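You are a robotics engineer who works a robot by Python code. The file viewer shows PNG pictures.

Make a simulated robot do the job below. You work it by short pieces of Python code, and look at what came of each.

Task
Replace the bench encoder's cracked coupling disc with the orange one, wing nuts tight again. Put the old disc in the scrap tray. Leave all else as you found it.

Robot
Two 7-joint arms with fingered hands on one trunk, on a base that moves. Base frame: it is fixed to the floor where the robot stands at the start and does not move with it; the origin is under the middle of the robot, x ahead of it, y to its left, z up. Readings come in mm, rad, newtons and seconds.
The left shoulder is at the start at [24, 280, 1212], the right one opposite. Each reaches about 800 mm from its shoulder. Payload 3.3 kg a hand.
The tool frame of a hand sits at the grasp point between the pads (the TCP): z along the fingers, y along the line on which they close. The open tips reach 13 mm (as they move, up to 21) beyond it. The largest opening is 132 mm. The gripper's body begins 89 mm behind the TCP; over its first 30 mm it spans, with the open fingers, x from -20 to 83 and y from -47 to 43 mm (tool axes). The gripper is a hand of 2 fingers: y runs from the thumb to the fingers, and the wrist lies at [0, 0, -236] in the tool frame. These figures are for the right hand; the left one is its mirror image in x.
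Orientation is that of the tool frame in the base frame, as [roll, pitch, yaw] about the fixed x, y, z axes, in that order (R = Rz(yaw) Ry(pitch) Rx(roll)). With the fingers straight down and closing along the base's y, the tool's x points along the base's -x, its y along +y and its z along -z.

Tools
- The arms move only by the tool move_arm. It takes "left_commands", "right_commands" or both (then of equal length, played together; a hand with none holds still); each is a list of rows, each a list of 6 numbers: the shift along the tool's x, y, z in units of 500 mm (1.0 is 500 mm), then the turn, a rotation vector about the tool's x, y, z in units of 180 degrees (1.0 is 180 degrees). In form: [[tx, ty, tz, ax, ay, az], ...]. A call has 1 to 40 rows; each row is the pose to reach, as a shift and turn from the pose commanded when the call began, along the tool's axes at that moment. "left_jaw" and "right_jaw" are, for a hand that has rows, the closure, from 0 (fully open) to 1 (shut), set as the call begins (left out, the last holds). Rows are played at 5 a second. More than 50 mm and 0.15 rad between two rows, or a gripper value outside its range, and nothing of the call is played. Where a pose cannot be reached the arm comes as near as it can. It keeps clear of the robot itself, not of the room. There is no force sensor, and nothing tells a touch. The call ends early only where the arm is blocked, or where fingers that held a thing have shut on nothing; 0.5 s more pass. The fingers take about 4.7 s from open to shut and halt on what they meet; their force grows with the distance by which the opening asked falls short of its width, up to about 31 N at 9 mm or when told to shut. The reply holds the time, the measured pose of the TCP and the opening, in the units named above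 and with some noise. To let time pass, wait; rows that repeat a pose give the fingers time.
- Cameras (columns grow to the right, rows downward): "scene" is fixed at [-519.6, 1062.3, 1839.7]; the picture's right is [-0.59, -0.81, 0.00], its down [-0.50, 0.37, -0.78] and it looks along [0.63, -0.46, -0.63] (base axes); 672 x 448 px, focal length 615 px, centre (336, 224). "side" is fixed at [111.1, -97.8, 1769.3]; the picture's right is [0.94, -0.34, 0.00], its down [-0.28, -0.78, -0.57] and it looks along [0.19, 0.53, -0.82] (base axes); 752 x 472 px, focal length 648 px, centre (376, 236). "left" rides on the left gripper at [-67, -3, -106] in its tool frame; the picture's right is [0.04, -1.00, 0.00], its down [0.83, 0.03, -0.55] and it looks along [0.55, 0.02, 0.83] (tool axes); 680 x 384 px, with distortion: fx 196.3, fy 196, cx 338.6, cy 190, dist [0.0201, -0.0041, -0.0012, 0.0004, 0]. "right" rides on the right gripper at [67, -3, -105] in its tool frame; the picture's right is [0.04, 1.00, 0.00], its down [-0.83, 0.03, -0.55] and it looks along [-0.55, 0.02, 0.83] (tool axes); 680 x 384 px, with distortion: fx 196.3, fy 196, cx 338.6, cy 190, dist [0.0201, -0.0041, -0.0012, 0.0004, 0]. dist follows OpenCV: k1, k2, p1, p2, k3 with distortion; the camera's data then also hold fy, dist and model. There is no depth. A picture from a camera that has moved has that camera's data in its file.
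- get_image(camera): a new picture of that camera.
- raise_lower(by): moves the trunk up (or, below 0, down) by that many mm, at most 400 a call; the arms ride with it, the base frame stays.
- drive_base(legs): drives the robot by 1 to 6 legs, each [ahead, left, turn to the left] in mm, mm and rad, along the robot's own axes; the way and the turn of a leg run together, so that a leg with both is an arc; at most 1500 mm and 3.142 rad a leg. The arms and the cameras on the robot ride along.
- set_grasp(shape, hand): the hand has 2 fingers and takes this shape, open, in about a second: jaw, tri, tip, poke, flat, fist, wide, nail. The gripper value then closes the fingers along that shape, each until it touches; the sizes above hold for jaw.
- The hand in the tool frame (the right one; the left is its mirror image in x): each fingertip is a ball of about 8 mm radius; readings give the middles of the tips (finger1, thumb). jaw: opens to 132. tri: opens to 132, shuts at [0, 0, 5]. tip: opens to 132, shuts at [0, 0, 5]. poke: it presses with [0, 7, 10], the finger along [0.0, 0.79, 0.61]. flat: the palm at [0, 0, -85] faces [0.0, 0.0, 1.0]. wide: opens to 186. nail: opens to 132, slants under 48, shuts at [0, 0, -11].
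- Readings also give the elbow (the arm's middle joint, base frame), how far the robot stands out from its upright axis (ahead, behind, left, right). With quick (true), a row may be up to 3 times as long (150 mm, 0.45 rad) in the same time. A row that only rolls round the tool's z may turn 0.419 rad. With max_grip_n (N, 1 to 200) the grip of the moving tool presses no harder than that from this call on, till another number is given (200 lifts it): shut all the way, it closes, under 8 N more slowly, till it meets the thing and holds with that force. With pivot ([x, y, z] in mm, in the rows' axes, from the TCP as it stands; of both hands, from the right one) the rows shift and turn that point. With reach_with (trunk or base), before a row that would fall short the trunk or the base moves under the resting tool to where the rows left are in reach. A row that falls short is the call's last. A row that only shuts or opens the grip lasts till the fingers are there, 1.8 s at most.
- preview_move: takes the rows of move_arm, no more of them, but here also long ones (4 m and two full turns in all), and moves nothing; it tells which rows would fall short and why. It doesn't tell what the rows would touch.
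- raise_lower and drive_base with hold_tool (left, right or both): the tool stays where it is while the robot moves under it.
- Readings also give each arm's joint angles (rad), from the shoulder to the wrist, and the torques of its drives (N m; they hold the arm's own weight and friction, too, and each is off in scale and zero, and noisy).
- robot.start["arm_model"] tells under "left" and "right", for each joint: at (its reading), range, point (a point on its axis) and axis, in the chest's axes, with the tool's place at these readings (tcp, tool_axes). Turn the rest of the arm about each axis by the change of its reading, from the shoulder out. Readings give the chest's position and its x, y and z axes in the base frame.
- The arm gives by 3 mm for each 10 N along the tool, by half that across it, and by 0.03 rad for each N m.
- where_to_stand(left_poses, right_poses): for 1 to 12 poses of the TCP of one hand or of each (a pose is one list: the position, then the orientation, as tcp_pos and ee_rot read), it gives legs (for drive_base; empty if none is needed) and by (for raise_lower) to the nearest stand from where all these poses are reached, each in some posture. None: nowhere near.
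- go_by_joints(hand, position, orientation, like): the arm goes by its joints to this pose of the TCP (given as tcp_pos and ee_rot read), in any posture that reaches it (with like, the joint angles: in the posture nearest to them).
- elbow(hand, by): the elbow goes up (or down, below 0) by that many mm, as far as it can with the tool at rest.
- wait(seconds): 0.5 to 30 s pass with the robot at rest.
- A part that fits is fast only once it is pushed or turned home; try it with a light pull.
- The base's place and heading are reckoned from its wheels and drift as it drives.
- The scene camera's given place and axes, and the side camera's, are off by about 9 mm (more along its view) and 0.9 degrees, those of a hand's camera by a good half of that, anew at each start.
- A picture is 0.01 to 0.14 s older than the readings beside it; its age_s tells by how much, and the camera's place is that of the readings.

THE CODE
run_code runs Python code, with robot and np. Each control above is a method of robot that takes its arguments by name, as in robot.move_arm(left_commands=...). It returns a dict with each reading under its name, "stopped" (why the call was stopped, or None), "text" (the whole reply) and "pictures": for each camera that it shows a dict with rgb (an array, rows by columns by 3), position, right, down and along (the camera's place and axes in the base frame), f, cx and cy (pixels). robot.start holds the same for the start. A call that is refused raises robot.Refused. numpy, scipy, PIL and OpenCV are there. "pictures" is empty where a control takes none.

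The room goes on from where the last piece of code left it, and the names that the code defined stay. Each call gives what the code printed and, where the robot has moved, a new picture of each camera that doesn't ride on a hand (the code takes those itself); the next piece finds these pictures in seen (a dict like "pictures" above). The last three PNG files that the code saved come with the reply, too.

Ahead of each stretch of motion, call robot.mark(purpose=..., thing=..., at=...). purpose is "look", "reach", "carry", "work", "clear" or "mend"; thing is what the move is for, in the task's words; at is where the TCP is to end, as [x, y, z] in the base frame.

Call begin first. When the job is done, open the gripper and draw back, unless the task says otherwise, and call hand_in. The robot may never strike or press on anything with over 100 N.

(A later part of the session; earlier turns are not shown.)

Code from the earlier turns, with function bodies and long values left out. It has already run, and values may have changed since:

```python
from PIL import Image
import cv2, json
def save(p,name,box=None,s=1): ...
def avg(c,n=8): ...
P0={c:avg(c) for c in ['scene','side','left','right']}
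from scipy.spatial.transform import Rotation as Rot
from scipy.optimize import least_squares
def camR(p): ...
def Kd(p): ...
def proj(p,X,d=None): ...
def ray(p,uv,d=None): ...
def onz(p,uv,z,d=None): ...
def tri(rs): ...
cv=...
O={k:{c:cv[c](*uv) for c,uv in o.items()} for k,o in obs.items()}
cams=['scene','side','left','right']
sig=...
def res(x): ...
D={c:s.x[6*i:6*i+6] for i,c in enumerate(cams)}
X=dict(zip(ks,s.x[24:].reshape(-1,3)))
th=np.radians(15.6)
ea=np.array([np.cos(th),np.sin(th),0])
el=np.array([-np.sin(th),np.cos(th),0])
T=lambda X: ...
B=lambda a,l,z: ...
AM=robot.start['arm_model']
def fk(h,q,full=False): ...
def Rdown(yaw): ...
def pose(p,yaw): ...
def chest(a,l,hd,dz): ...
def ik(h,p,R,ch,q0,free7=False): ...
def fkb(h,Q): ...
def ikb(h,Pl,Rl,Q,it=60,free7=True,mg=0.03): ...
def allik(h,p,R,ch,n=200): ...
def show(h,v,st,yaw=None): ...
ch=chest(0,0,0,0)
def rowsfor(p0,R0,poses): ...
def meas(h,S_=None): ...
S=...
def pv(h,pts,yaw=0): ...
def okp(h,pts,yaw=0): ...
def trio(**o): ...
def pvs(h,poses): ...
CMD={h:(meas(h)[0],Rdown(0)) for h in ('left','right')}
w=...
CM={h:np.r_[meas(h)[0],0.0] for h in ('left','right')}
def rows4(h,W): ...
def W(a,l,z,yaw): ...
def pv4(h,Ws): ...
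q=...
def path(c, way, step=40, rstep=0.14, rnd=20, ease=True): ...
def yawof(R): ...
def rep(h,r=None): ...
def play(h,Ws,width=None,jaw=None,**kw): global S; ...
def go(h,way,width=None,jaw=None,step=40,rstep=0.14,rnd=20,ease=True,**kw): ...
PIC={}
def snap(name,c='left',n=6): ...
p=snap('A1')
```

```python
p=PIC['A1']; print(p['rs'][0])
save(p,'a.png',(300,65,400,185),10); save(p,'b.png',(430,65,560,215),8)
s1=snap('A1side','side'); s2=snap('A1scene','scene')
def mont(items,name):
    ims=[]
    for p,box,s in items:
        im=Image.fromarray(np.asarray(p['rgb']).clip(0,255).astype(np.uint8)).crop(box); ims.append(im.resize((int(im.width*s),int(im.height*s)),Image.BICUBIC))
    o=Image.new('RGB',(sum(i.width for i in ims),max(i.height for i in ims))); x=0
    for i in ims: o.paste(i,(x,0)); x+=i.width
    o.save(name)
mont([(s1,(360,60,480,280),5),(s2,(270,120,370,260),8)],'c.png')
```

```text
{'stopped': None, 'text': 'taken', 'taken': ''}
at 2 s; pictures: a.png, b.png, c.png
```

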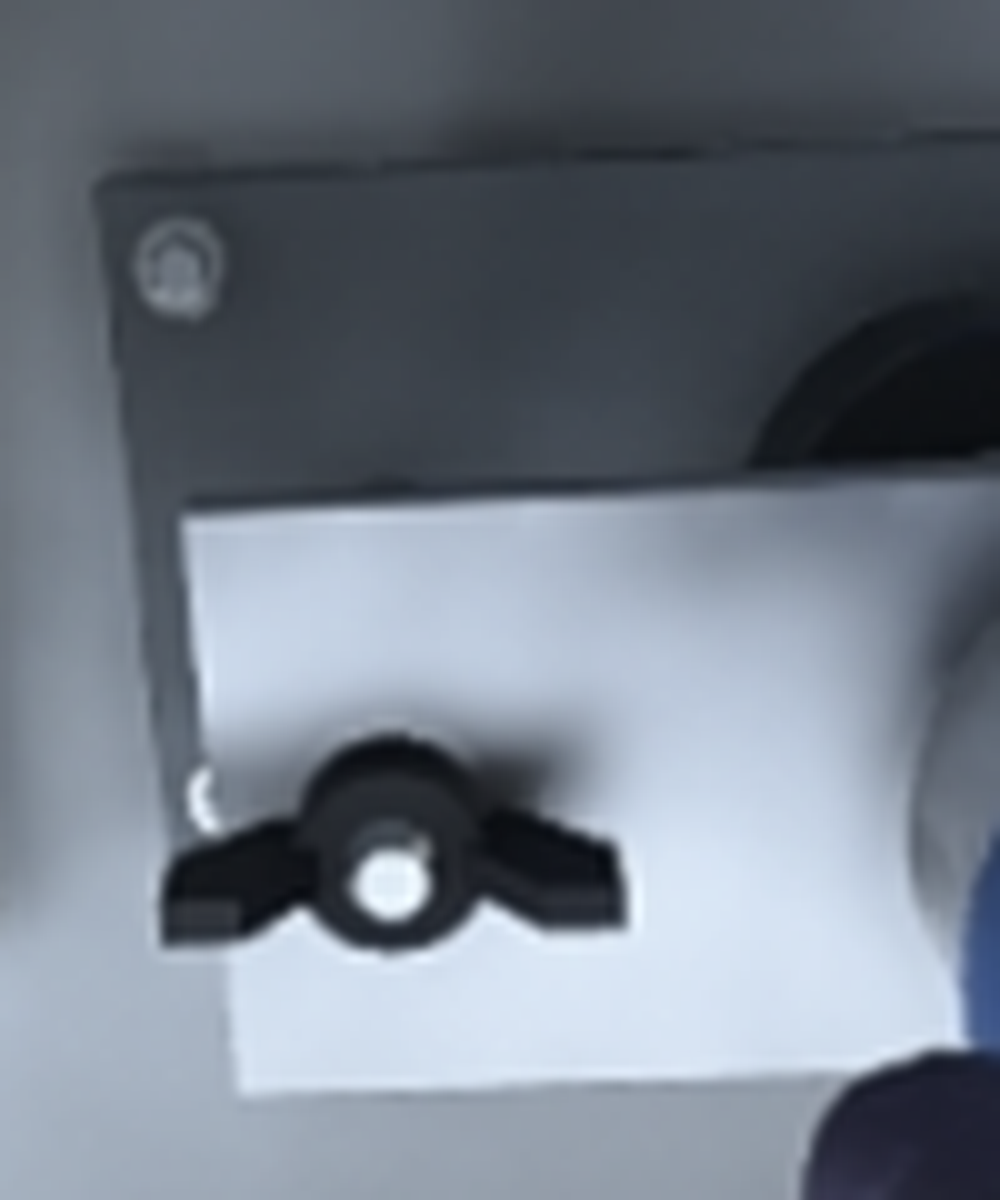

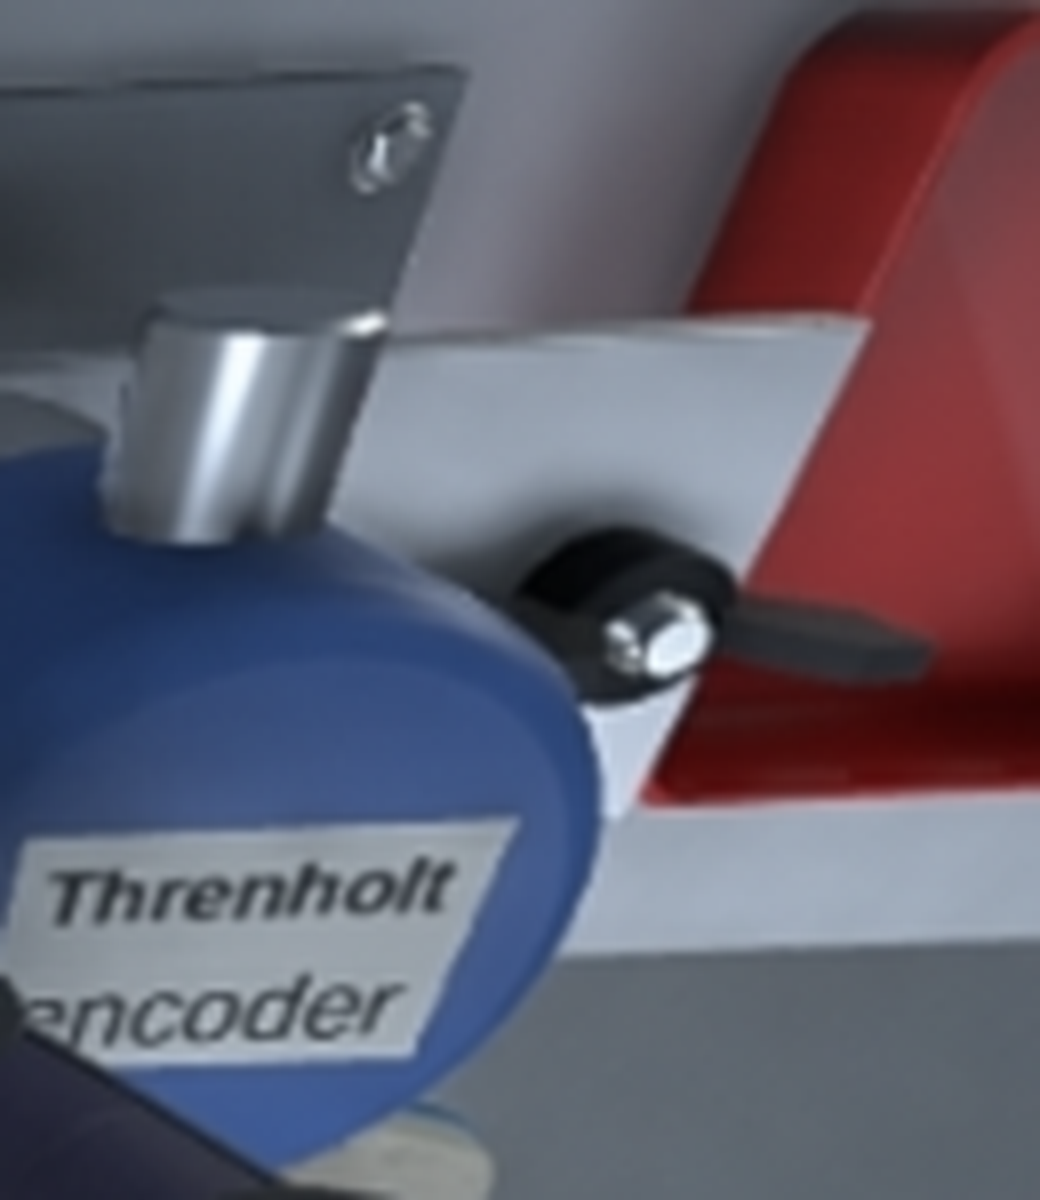

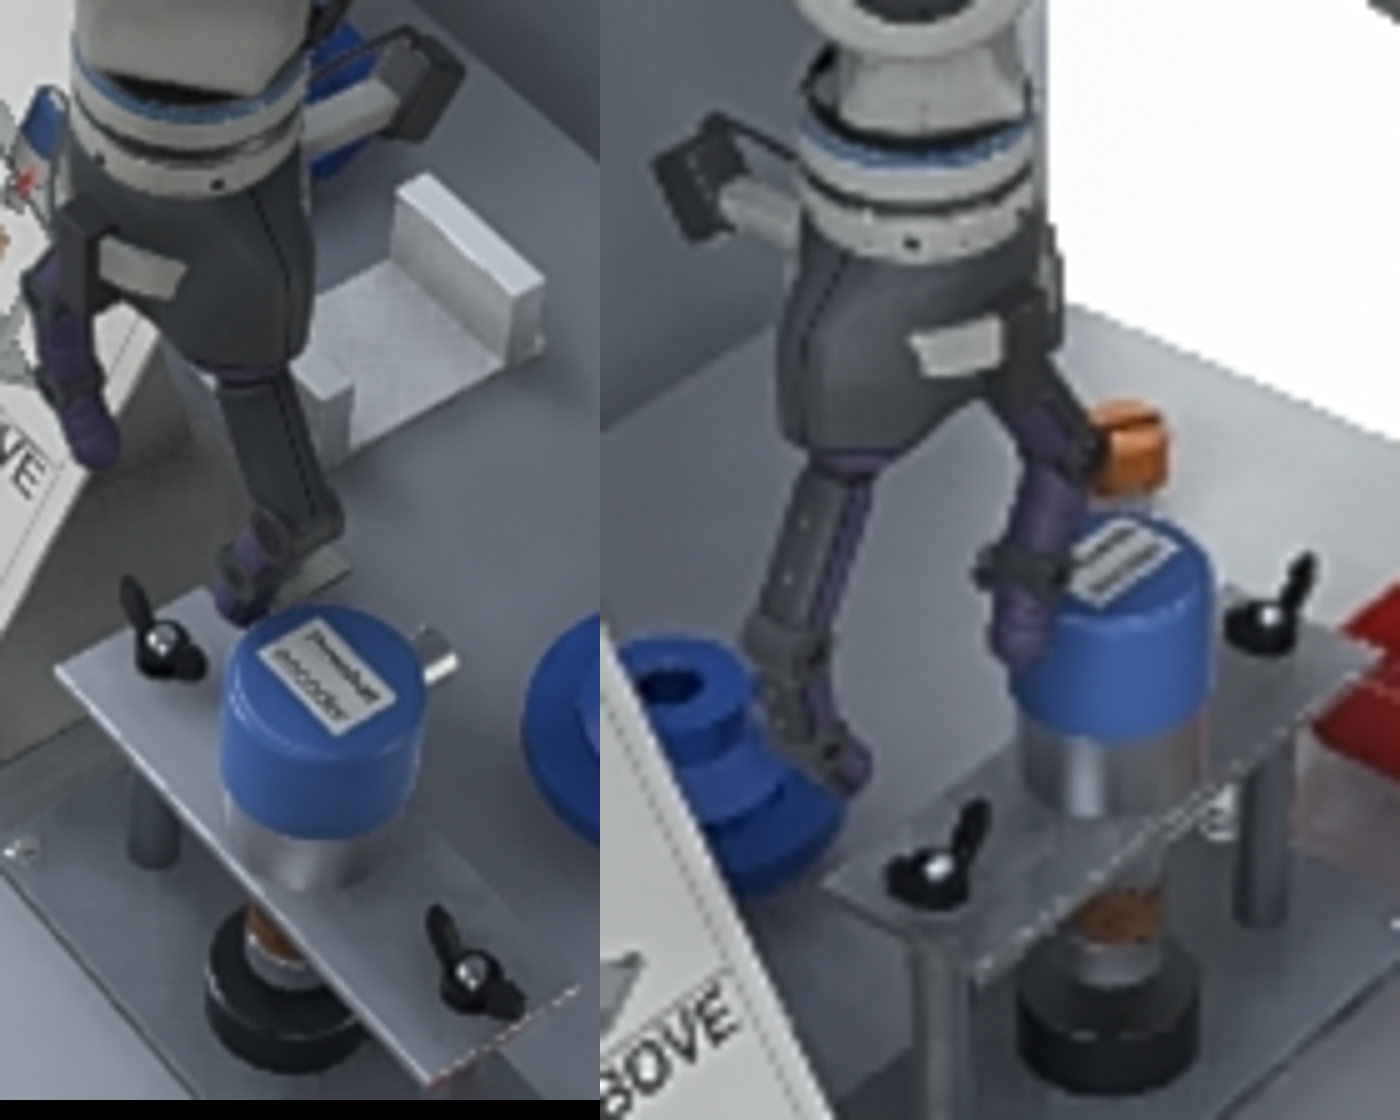

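```python
def tool2base(S_,h,v):
    p,R=meas(h,S_); return p+np.atleast_2d(v)@R.T
def overlay(p,box,s,curves,d=None,gain=1.0,gamma=1.0):
    a=(255*((np.asarray(p['rgb'])/255.*gain).clip(0,1))**gamma).astype(np.uint8)
    im=Image.fromarray(a).crop(box); im=np.array(im.resize((int(im.width*s),int(im.height*s)),Image.BICUBIC))
    cols=[(0,255,0),(255,255,0),(255,0,255),(0,255,255),(255,80,80)]
    for i,c in enumerate(curves):
        uv=(proj(p,c,d)-box[:2])*s
        if len(uv)==1: cv2.drawMarker(im,tuple(uv[0].round().astype(int).tolist()),cols[i%5],cv2.MARKER_CROSS,12,1)
        else: cv2.polylines(im,[(uv*16).round().astype(np.int32)],False,cols[i%5],1,cv2.LINE_AA,4)
    return im
def hcat(ims,name):
    H=max(i.shape[0] for i in ims); Image.fromarray(np.concatenate([np.pad(i,((0,H-i.shape[0]),(0,4),(0,0))) for i in ims],1)).save(name)
def circ(c,r,n=None):
    t=np.linspace(0,2*np.pi,61)[:,None]
    if n is None: return np.array(c)+r*(np.cos(t)*ea+np.sin(t)*el)
    n=n/np.linalg.norm(n); u=np.cross(n,[.3,.5,.1]); u/=np.linalg.norm(u); return np.array(c)+r*(np.cos(t)*u+np.sin(t)*np.cross(n,u))
PIC['A1']['S']=S; P0['left']['S']=robot.start
ims=[]
for p in (P0['left'],PIC['A1']):
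    tips=tool2base(p['S'],'left',p['S']['left_fingertips'])
    for t in tips:
        uv=proj(p,t)[0]; print(uv); u,v=uv.round().astype(int)
        ims.append(overlay(p,(u-20,v-20,u+20,v+20),10,[circ(t,8,t-p['position']),t[None]],gamma=.7))
hcat(ims,'a.png')
```

```text
[227.45  186.495]
[454.61  180.076]
[282.316 186.046]
[391.454 183.558]
at 2 s; pictures: a.png
```

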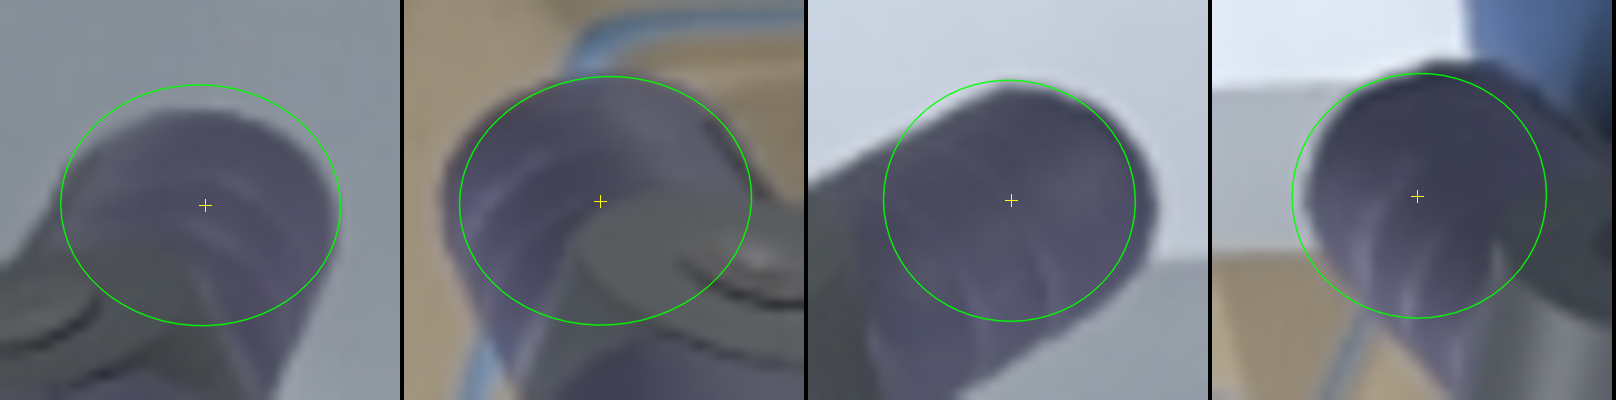

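```python
for c in P0: P0[c]['cam']=c; PIC['0'+c]=P0[c]
sd=lambda u,v:(360+u/5,60+v/5); sc=lambda u,v:(270+(u-600)/8,120+v/8); l0=lambda u,v:(200+u/6,v/6)
OB=[]
def add(pic,w=0.4,**k):
    for n,uv in k.items(): OB.append((pic,n,np.array(uv,float),w))
add('A1',0.3,studA=(339.2,153.3),studB=(514.75,146),brBL=(318.3,116.7),brFL=(323.8,174.6),brBR=(539,105.25),scBL=(317.9,91.8),scBR=(479,83.4),lbBL=(433.1,169.75),lbBR=(494.9,167.1),lbFR=(481.6,196.9))
add('A1',0.7,boardFR=(299,158.5),tabFR=(578.5,180.5))
add('0left',0.4,studA=l0(330,197),brBL=l0(178,38),brFL=l0(358,424),brFR=l0(1324,24),scFL=l0(467,441),scFR=l0(1215,142),lbFL=l0(620,84),boardFR=l0(386,568),tabFR=(556.5,36))
add('0side',0.5,lbBL=sd(308,622),lbBR=sd(396,695),lbFR=sd(337,737),lbFL=sd(259,657),brFL=sd(55,666),brFR=sd(428,1078),brBR=sd(578,986),brBL=sd(207,588),studA=sd(162,637),studB=sd(473,966))
add('0scene',0.5,brBL=sc(822,882),brFL=sc(975,965),brFR=sc(1380,657),brBR=sc(1230,587),studA=sc(938,862),studB=sc(1270,612))
for k in ['scFL','scFR','scBR','tabFR','tabBR','boardFR','cone','disc']:
    for c,uv in O[k].items():
        if c!='left': add('0'+c,0.7,**{k:uv})
for k in ['studA','studB','brFL','brFR','brBR']: add('0right',0.7,**{k:O[k]['right']})
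FN=['a','l','phi','zp','hl','hw','sl','hs','ze','zs','sa','sll']
F0=np.array([476,286,0,984,92,30,75,11,70,880,36,101.])
def fxp(F,a,l,z):
    c,s=np.cos(F[2]),np.sin(F[2]); return B(F[0]+c*a-s*l,F[1]+s*a+c*l,z)
def fixpts(F):
    o={'studA':fxp(F,0,F[6],F[3]+F[7]),'studB':fxp(F,0,-F[6],F[3]+F[7])}
    for n,(i,j) in dict(BL=(1,1),BR=(1,-1),FL=(-1,1),FR=(-1,-1)).items():
        o['br'+n]=fxp(F,i*F[5],j*F[4],F[3]); o['sc'+n]=fxp(F,i*F[10],j*F[11],F[9])
    return o
KN=[]  # known points: (pic, X, uv, sigma)
for nm,uvs in (('0left',[(227.3,188.6),(453.4,179.6)]),('A1',[(284.3,186.8),(392.6,182.4)])):
    for t,uv in zip(tool2base(PIC[nm]['S'],'left',PIC[nm]['S']['left_fingertips']),uvs): KN.append((nm,t,np.array(uv),1.2))
tips=tool2base(PIC['A1']['S'],'left',PIC['A1']['S']['left_fingertips'])
KN+=[('0side',tips[0],np.array(sd(93,443)),1),('0side',tips[1],np.array(sd(243,597)),1),('0scene',tips[0],np.array(sc(843,768)),1),('0scene',tips[1],np.array(sc(1018,636)),1)]
def bundle(verbose=True):
    global D,F,X,DP
    fx=fixpts(F0); free=sorted({n for _,n,_,_ in OB if n not in fx}); pics=sorted({p for p,_,_,_ in OB if PIC[p]['cam'] in('left','right')})
    Xi=[tri([ray(PIC[p],uv) for p,m,uv,_ in OB if m==n]) for n in free]
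    def un(x):
        d={c:x[6*i:6*i+6] for i,c in enumerate(cams)}; F=x[24:36]; k=36+3*len(free); X=dict(zip(free,x[36:k].reshape(-1,3))); X.update(fixpts(F))
        e=dict(zip(pics,x[k:].reshape(-1,6))); return d,F,X,e
    def res(x):
        d,F,X,e=un(x); g=lambda p:d[PIC[p]['cam']]+e.get(p,0)
        r=[(proj(PIC[p],X[n],g(p))[0]-uv)/w for p,n,uv,w in OB]+[(proj(PIC[p],Y,g(p))[0]-uv)/w for p,Y,uv,w in KN]
        return np.concatenate(r+[d[c]/sig[c] for c in cams]+[v/np.r_[[.25]*3,[.001]*3] for v in e.values()])
    s=least_squares(res,np.r_[np.zeros(24),F0,np.ravel(Xi),np.zeros(6*len(pics))],loss='soft_l1',x_scale='jac')
    D,F,X,DP=un(s.x); sdv=np.sqrt(np.diag(np.linalg.pinv(s.jac.T@s.jac)))
    if verbose:
        print({n:(round(float(f),3),round(float(e),2)) for n,f,e in zip(FN,F,sdv[24:36])}); print(D)
        print({n:T(X[n]).round(1).tolist() for n in free})
        print('bad',[(o[0],o[1] if isinstance(o[1],str) else 'kn',(r*o[3]).round(1).tolist()) for o,r in zip(OB+KN,s.fun[:2*len(OB+KN)].reshape(-1,2)) if np.abs(r).max()>2])
bundle()
def nutmodel(c,psi,rh=8,hh=7,hs=None,prof=((7,2),(19.5,12),(19.5,20),(13,20),(7,7)),t=2):
    u=np.cos(psi)*el-np.sin(psi)*ea; n=np.cross(u,[0,0,1.]); z=np.array([0,0,1.])
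    o=[circ(c,rh),circ(c+hh*z,rh)]
    for sg in (1,-1):
        for tt in (t,-t): o.append(np.array([c+sg*r*u+h*z+tt*n for r,h in prof]))
    return o
ims=[]
for nm,sg,R_,s_ in (('A1',1,28,9),('A1',-1,40,7),('0left',1,24,10)):
    c=fxp(F,0,sg*F[6],F[3]); p=PIC[nm]; u,v=proj(p,c+[0,0,10],D[p['cam']])[0].round().astype(int)
    ims.append(np.concatenate([overlay(p,(u-R_,v-R_,u+R_,v+R_),s_,cs,D[p['cam']],gamma=.55) for cs in ([],nutmodel(c,F[2])+[circ(c+[0,0,F[7]],3.2)])],0))
hcat(ims,'a.png')
```

```text
code19:42: RuntimeWarning: invalid value encountered in sqrt
  D,F,X,DP=un(s.x); sdv=np.sqrt(np.diag(np.linalg.pinv(s.jac.T@s.jac)))
{'a': (474.901, 0.63), 'l': (284.999, 0.59), 'phi': (-0.007, 0.0), 'zp': (990.488, 0.93), 'hl': (91.852, 0.36), 'hw': (28.524, 0.17), 'sl': (75.042, 0.35), 'hs': (13.875, 0.46), 'ze': (59.563, nan), 'zs': (888.175, 1.41), 'sa': (35.164, 0.27), 'sll': (100.387, 0.46)}
{'scene': array([ 1.273, -2.04 ,  0.214,  0.013,  0.001, -0.002]), 'side': array([  0.351,   0.509, -16.021,   0.005,   0.015,   0.002]), 'left': array([-0.43 , -0.046, -0.209,  0.002, -0.   ,  0.005]), 'right': array([  3.192,  -0.26 , -12.591,  -0.009,  -0.   ,  -0.001])}
{'boardFR': [419.8, 423.5, 886.0], 'cone': [646.8, 285.7, 941.2], 'disc': [666.0, 35.3, 899.0], 'lbBL': [485.3, 302.5, 1060.0], 'lbBR': [486.2, 267.6, 1061.8], 'lbFL': [464.2, 302.9, 1058.9], 'lbFR': [463.6, 266.7, 1060.6], 'tabBR': [818.1, -38.3, 885.6], 'tabFR': [350.0, -38.0, 877.7]}
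bad [('0side', 'lbBL', [1.6, 0.1]), ('0side', 'brBL', [-1.0, -0.1]), ('0side', 'scFL', [2.1, -0.5])]
at 2 s; pictures: a.png
```

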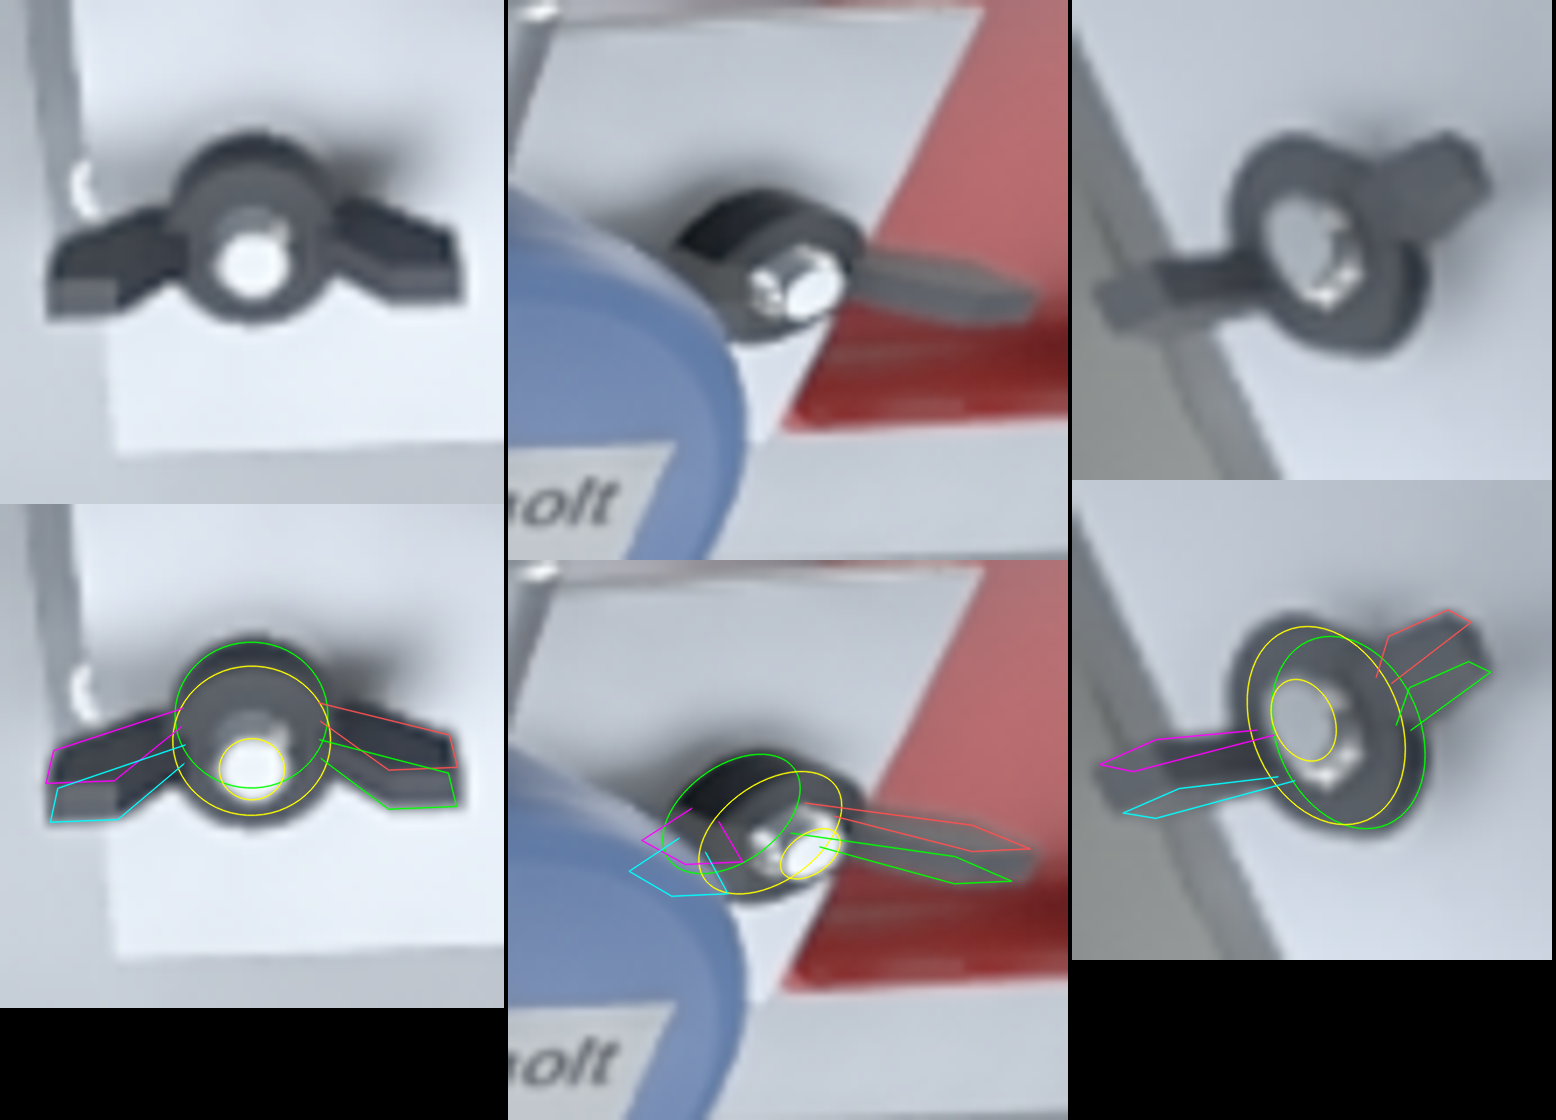

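```python
YS=th+np.pi/2; RS=18.5
def stirpose(c,theta,z,ty=-36.0,R=RS):
    # thumb centre at angle theta (from bench-left, anticlockwise) round the stud c=(a,l)
    return W(c[0]-R*np.sin(theta)+ty, c[1]+R*np.cos(theta)+0.5, z, YS)
cA=T(fxp(F,0,F[6],0))[:2]; cB=T(fxp(F,0,-F[6],0))[:2]; ZP=F[3]; print(cA,cB,ZP)
w0=stirpose(cA,np.radians(-60),ZP+19)
pv4('left',[w0]+[stirpose(cA,t,ZP+19) for t in (0,1.6,3.1,4.7)])
robot.mark(purpose='reach',thing='left wing nut',at=w0[:3].tolist())
go('left',[w0+[0,0,26,0],w0],rnd=6,step=25)
p=snap('A2'); save(p,'a.png',None,2); p['S']=S
def nutview(nm,c,z,psi,R_=36,s_=8):
    p=PIC[nm]; c3=B(c[0],c[1],z); u,v=proj(p,c3+[0,0,10],D[p['cam']])[0].round().astype(int)
    return [overlay(p,(u-R_,v-R_,u+R_,v+R_),s_,cs,D[p['cam']],gamma=.6) for cs in ([],nutmodel(c3,psi,rh=8.8,hh=8.5)+[circ(B(c[0],c[1],ZP+F[7]),3.2)])]
hcat(nutview('A2',cA,ZP,0),'b.png')
```

```text
[475.408 360.039] [474.394 209.959] 990.4882317061364
every row is in reach
t 5.7 left cmd [ 455.4  369.8 1009.5] 1.843 err [-0.27 -0.18  1.51] [-0.001  0.003  0.004] w 56.5 stop None
    q [-0.449, 2.225, 0.332, 1.829, -1.187, 0.492, -0.675] tq [9.72, 7.21, 4.53, -2.06, 0.04, -0.11, 0.0] tips [[0.1, 36.1, 5.0], [0.8, -35.8, 4.3]]
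at 6 s; pictures: scene, side, a.png, b.png
```

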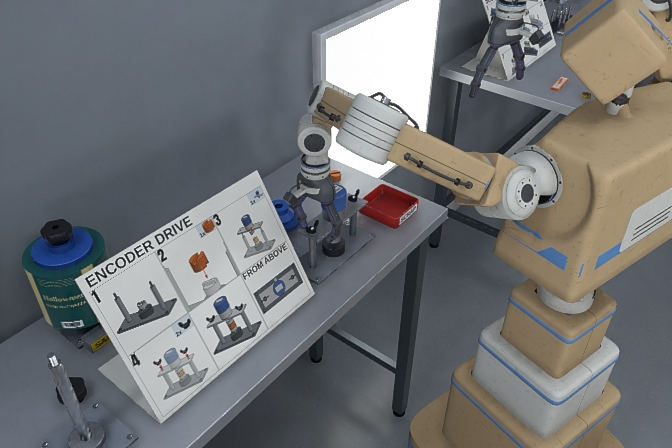

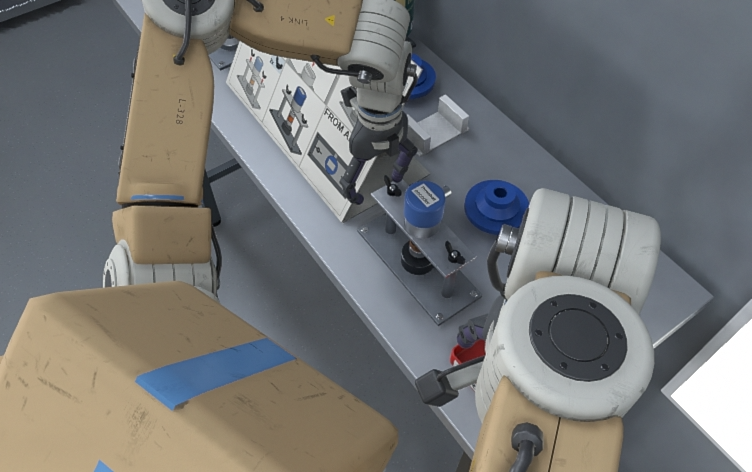

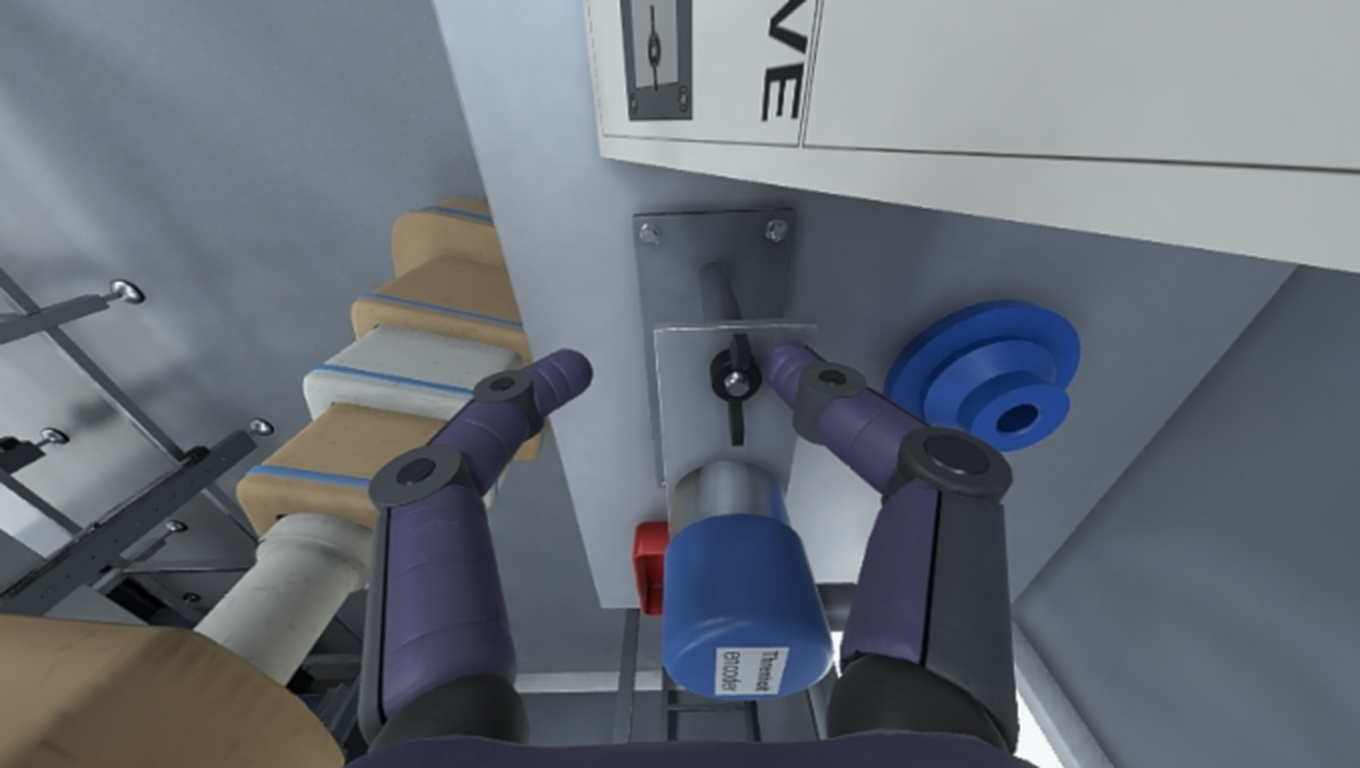

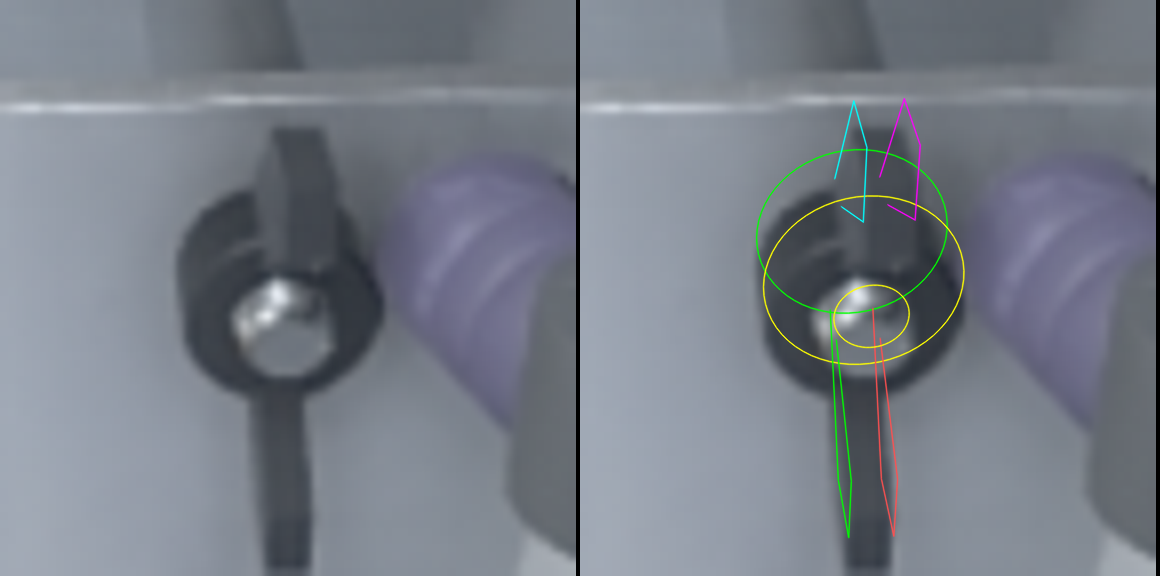

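```python
def feats(nm,names,R_=12,s_=12,name='a.png',per=5):
    p=PIC[nm]; ims=[]; org={}
    for n in names:
        u,v=proj(p,X[n],D[p['cam']])[0].round().astype(int); org[n]=(u-R_,v-R_)
        im=overlay(p,(u-R_,v-R_,u+R_,v+R_),s_,[X[n][None]],D[p['cam']],gamma=.8); cv2.putText(im,n,(4,16),0,.6,(255,0,0),1); ims.append(np.pad(im,((0,300-im.shape[0]),(0,300-im.shape[1]),(0,0))))
    while len(ims)%per: ims.append(0*ims[0])
    Image.fromarray(np.concatenate([np.concatenate(ims[i:i+per],1) for i in range(0,len(ims),per)],0)).save(name)
    def f(x,y):
        n=names[int(y//300)*per+int(x//300)]; return n,(org[n][0]+x%300/s_,org[n][1]+y%300/s_)
    return f
ff=feats('A2',['studA','brFL','brBL','scFL','scBL','lbFL','lbBL','lbFR','lbBR','boardFR','tabFR','cone','tabBR'])
```

```text
at 6 s; pictures: a.png
```

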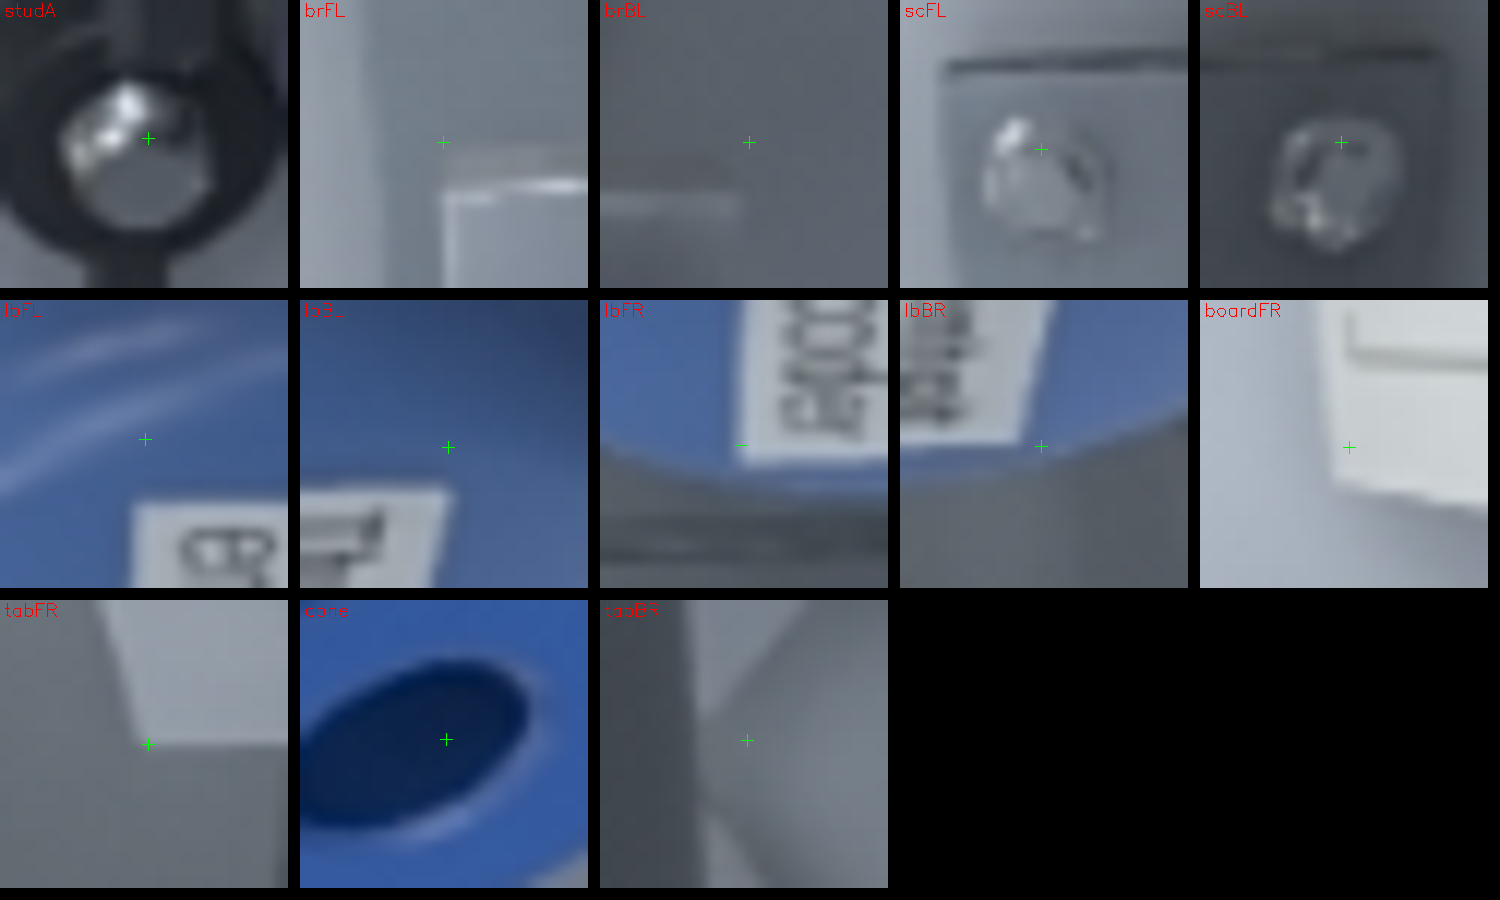

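```python
add('A2',0.3,**dict(ff(*q) for q in [(140,190),(443,198),(742,206),(1043,188),(1337,183),(135,503),(454,488),(737,467),(1021,443)]))
add('A2',0.7,**dict(ff(*q) for q in [(1335,482),(140,745),(407,745)]))
bundle()
cA=T(fxp(F,0,F[6],0))[:2]; cB=T(fxp(F,0,-F[6],0))[:2]; ZP=F[3]; print(cA,cB,ZP,DP)
hcat(nutview('A2',cA,ZP,0)[1:]+nutview('A1',cA,ZP,0)[1:],'b.png')
```

```text
{'a': (475.616, 0.45), 'l': (283.846, 0.48), 'phi': (-0.008, 0.0), 'zp': (991.835, 0.93), 'hl': (91.478, 0.33), 'hw': (28.501, 0.16), 'sl': (74.827, 0.3), 'hs': (13.622, 0.35), 'ze': (415.947, 0.0), 'zs': (890.0, 1.27), 'sa': (35.051, 0.23), 'sll': (99.907, 0.41)}
{'scene': array([ 0.687, -3.751,  2.895,  0.013,  0.001, -0.003]), 'side': array([  2.517,  -0.157, -14.64 ,   0.005,   0.014,   0.002]), 'left': array([ 0.488, -1.142, -1.449, -0.   , -0.   ,  0.006]), 'right': array([  3.46 ,   0.661, -11.73 ,  -0.009,  -0.   ,   0.   ])}
{'boardFR': [420.3, 422.4, 887.2], 'cone': [646.9, 285.1, 940.6], 'disc': [666.1, 34.9, 900.3], 'lbBL': [486.7, 301.8, 1061.5], 'lbBR': [486.6, 265.7, 1061.5], 'lbFL': [464.7, 301.5, 1061.1], 'lbFR': [464.5, 265.6, 1061.4], 'tabBR': [817.6, -38.4, 886.8], 'tabFR': [350.5, -38.1, 879.3]}
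bad [('0side', 'lbBL', [1.9, -0.5]), ('0side', 'lbBR', [0.2, 1.1]), ('0side', 'scFL', [2.4, -0.5])]
[476.227 358.671] [475.005 209.021] 991.8348397337359 {'0left': array([-0.032, -0.006, -0.073,  0.001, -0.   , -0.   ]), '0right': array([ 0.016,  0.004, -0.015, -0.   , -0.   ,  0.   ]), 'A1': array([ 0.033,  0.346,  0.408, -0.001, -0.   ,  0.001]), 'A2': array([ 0.003, -0.351, -0.184,  0.   ,  0.   , -0.   ])}
at 6 s; pictures: b.png
```

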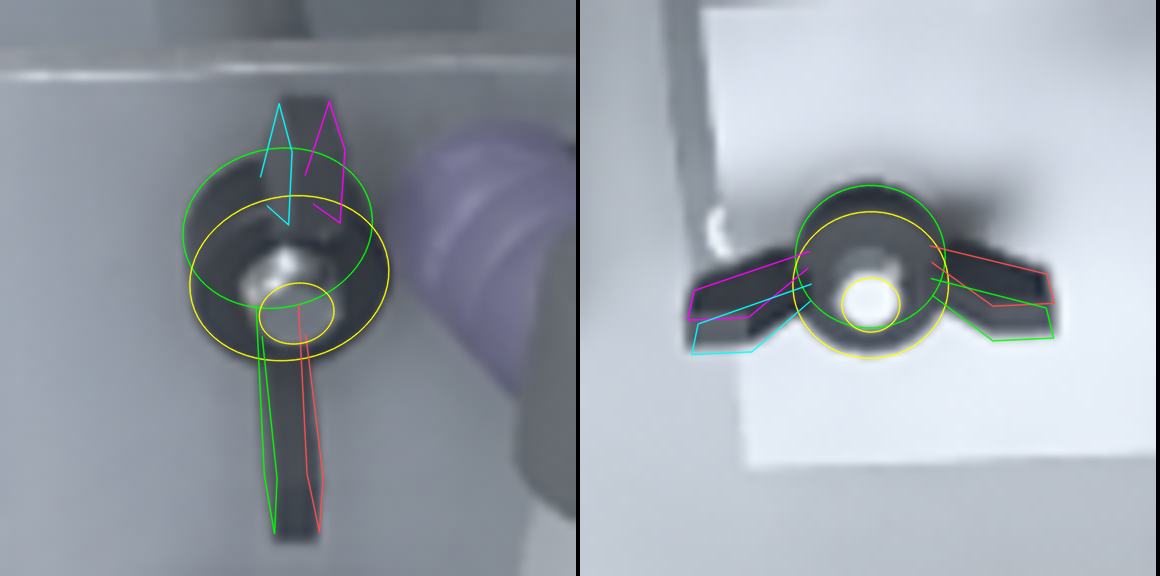

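```python
Ws=[stirpose(cA,np.radians(t),ZP+18) for t in (-42,-30,-20,-10,0,12)]
robot.mark(purpose='work',thing='left wing nut',at=Ws[-1][:3].tolist())
play('left',Ws)
p=snap('A3'); p['S']=S
hcat(nutview('A3',cA,ZP,np.radians(45)),'b.png')
```

```text
t 7.3 left cmd [ 436.4  377.3 1009.8] 1.843 err [-0.81  0.62  1.57] [ 0.    -0.001  0.001] w 56.8 stop None
    q [-0.351, 2.168, 0.291, 1.915, -1.23, 0.463, -0.672] tq [7.16, 8.41, 4.33, -1.65, -0.4, 0.64, 0.01] tips [[0.1, 36.1, 5.0], [0.7, -36.4, 5.2]]
at 8 s; pictures: scene, side, b.png
```

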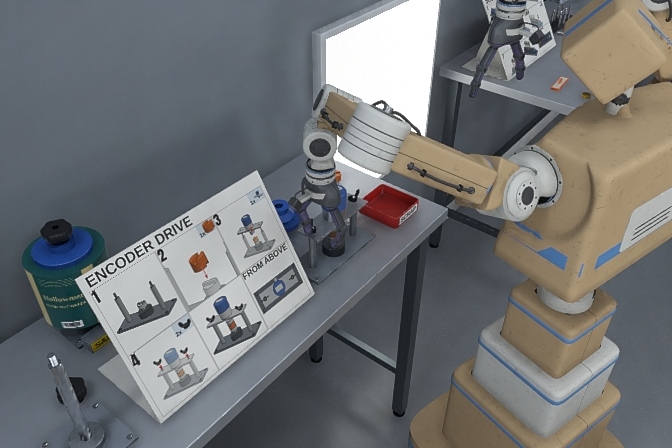

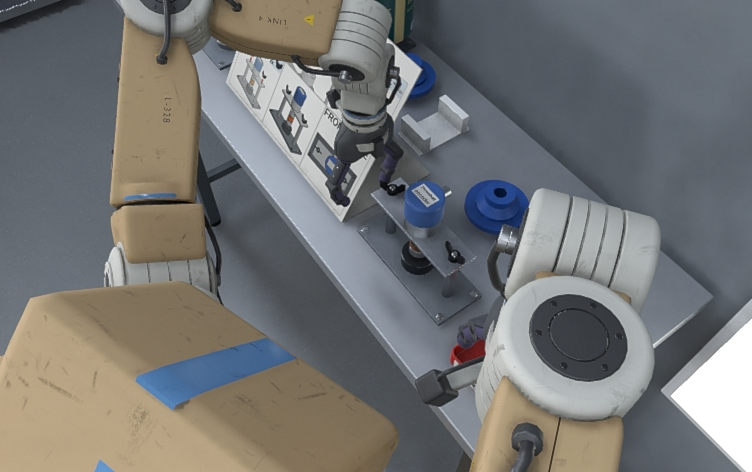

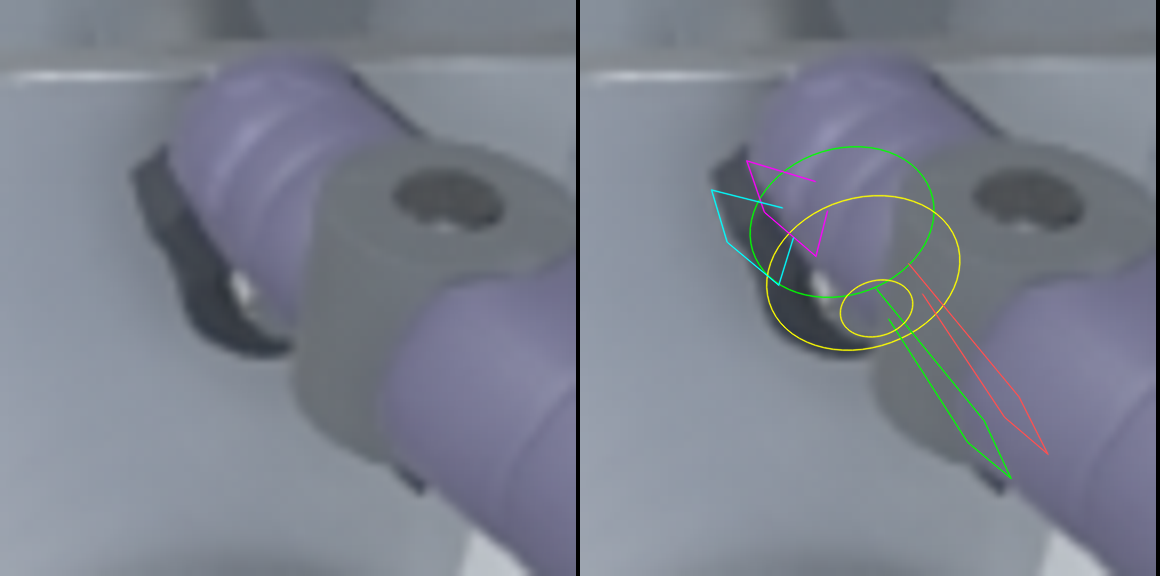

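```python
def force(h,r=None,ref=None):
    r=r or S; return np.array(r[h+'_joint torques'])[4:]
def stir(c,t0,t1,z0,z1,dt=24,thing='left wing nut',R=RS,ty=-36.0):
    n=int(np.ceil(abs(t1-t0)/dt)); Ws=[stirpose(c,np.radians(t0+(t1-t0)*k/n),z0+(z1-z0)*k/n,ty,R) for k in range(1,n+1)]
    robot.mark(purpose='work',thing=thing,at=Ws[-1][:3].tolist()); return play('left',Ws)
stir(cA,12,237,ZP+18,ZP+18.5,dt=20)
p=snap('A4'); p['S']=S
hcat(nutview('A4',cA,ZP+1,np.radians(270),s_=10),'b.png')
```

```text
t 10.4 left cmd [ 455.7  349.1 1010.3] 1.843 err [-0.91  0.37  0.37] [-0.002  0.001 -0.002] w 57.7 stop None
    q [-0.476, 2.264, 0.365, 1.861, -1.152, 0.499, -0.6] tq [9.58, 7.35, 4.17, -2.54, -0.14, -0.6, 0.11] tips [[0.1, 36.1, 5.0], [-0.3, -37.7, 5.3]]
at 10 s; pictures: scene, side, b.png
```

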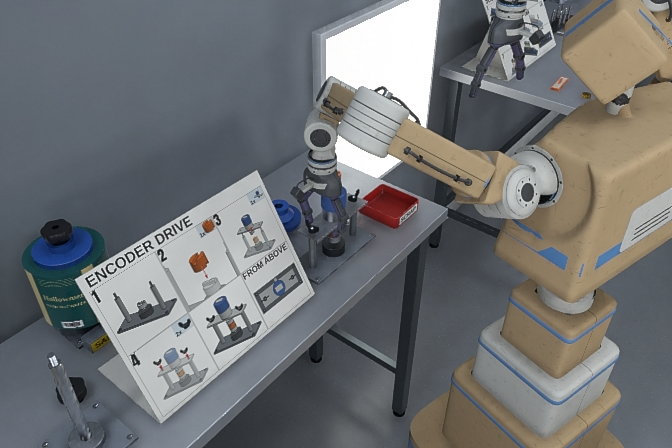

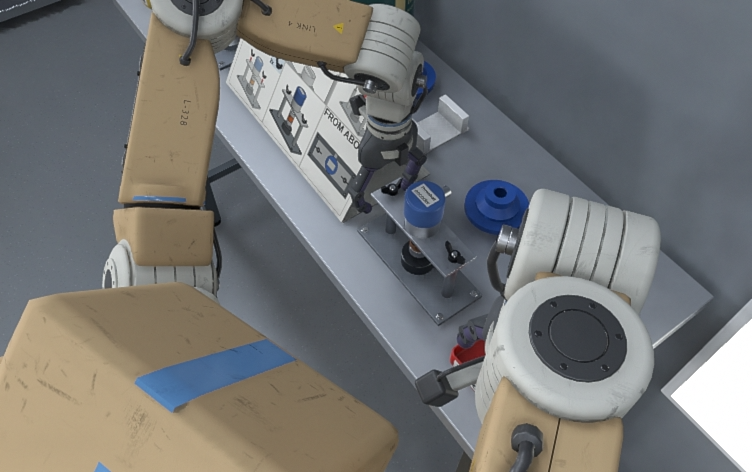

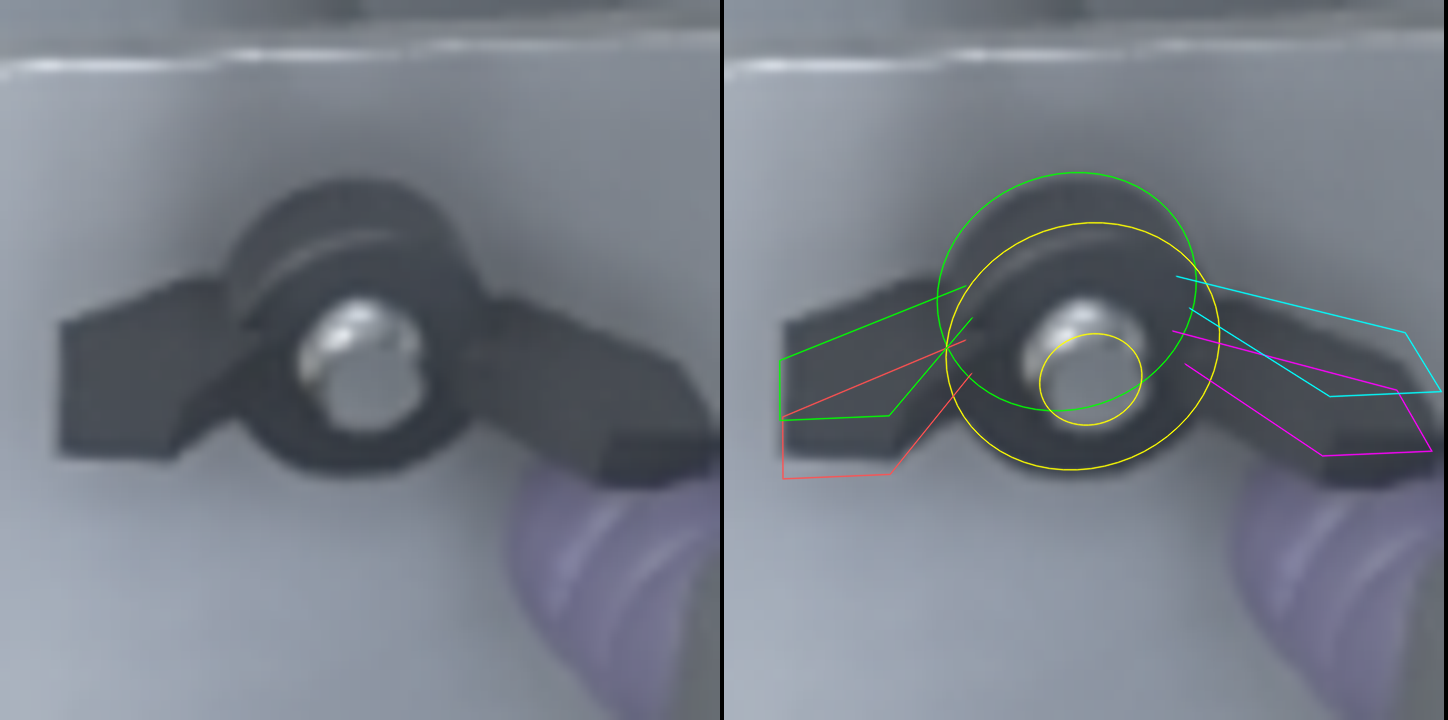

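```python
stir(cA,237,597,ZP+18.5,ZP+19.8,dt=24)
p=snap('A5'); p['S']=S
hcat(nutview('A4',cA,ZP+1,np.radians(264),s_=7)[:1]+nutview('A5',cA,ZP+1,np.radians(264),s_=7),'b.png')
```

```text
t 13.9 left cmd [ 455.7  349.1 1011.6] 1.843 err [-0.68 -1.05  2.27] [-0.002  0.001 -0.002] w 58.5 stop None
    q [-0.463, 2.274, 0.349, 1.861, -1.141, 0.51, -0.6] tq [10.04, 7.04, 4.2, -2.67, -0.27, -0.59, 0.12] tips [[0.1, 36.1, 5.0], [-0.1, -38.3, 5.1]]
at 14 s; pictures: scene, side, b.png
```

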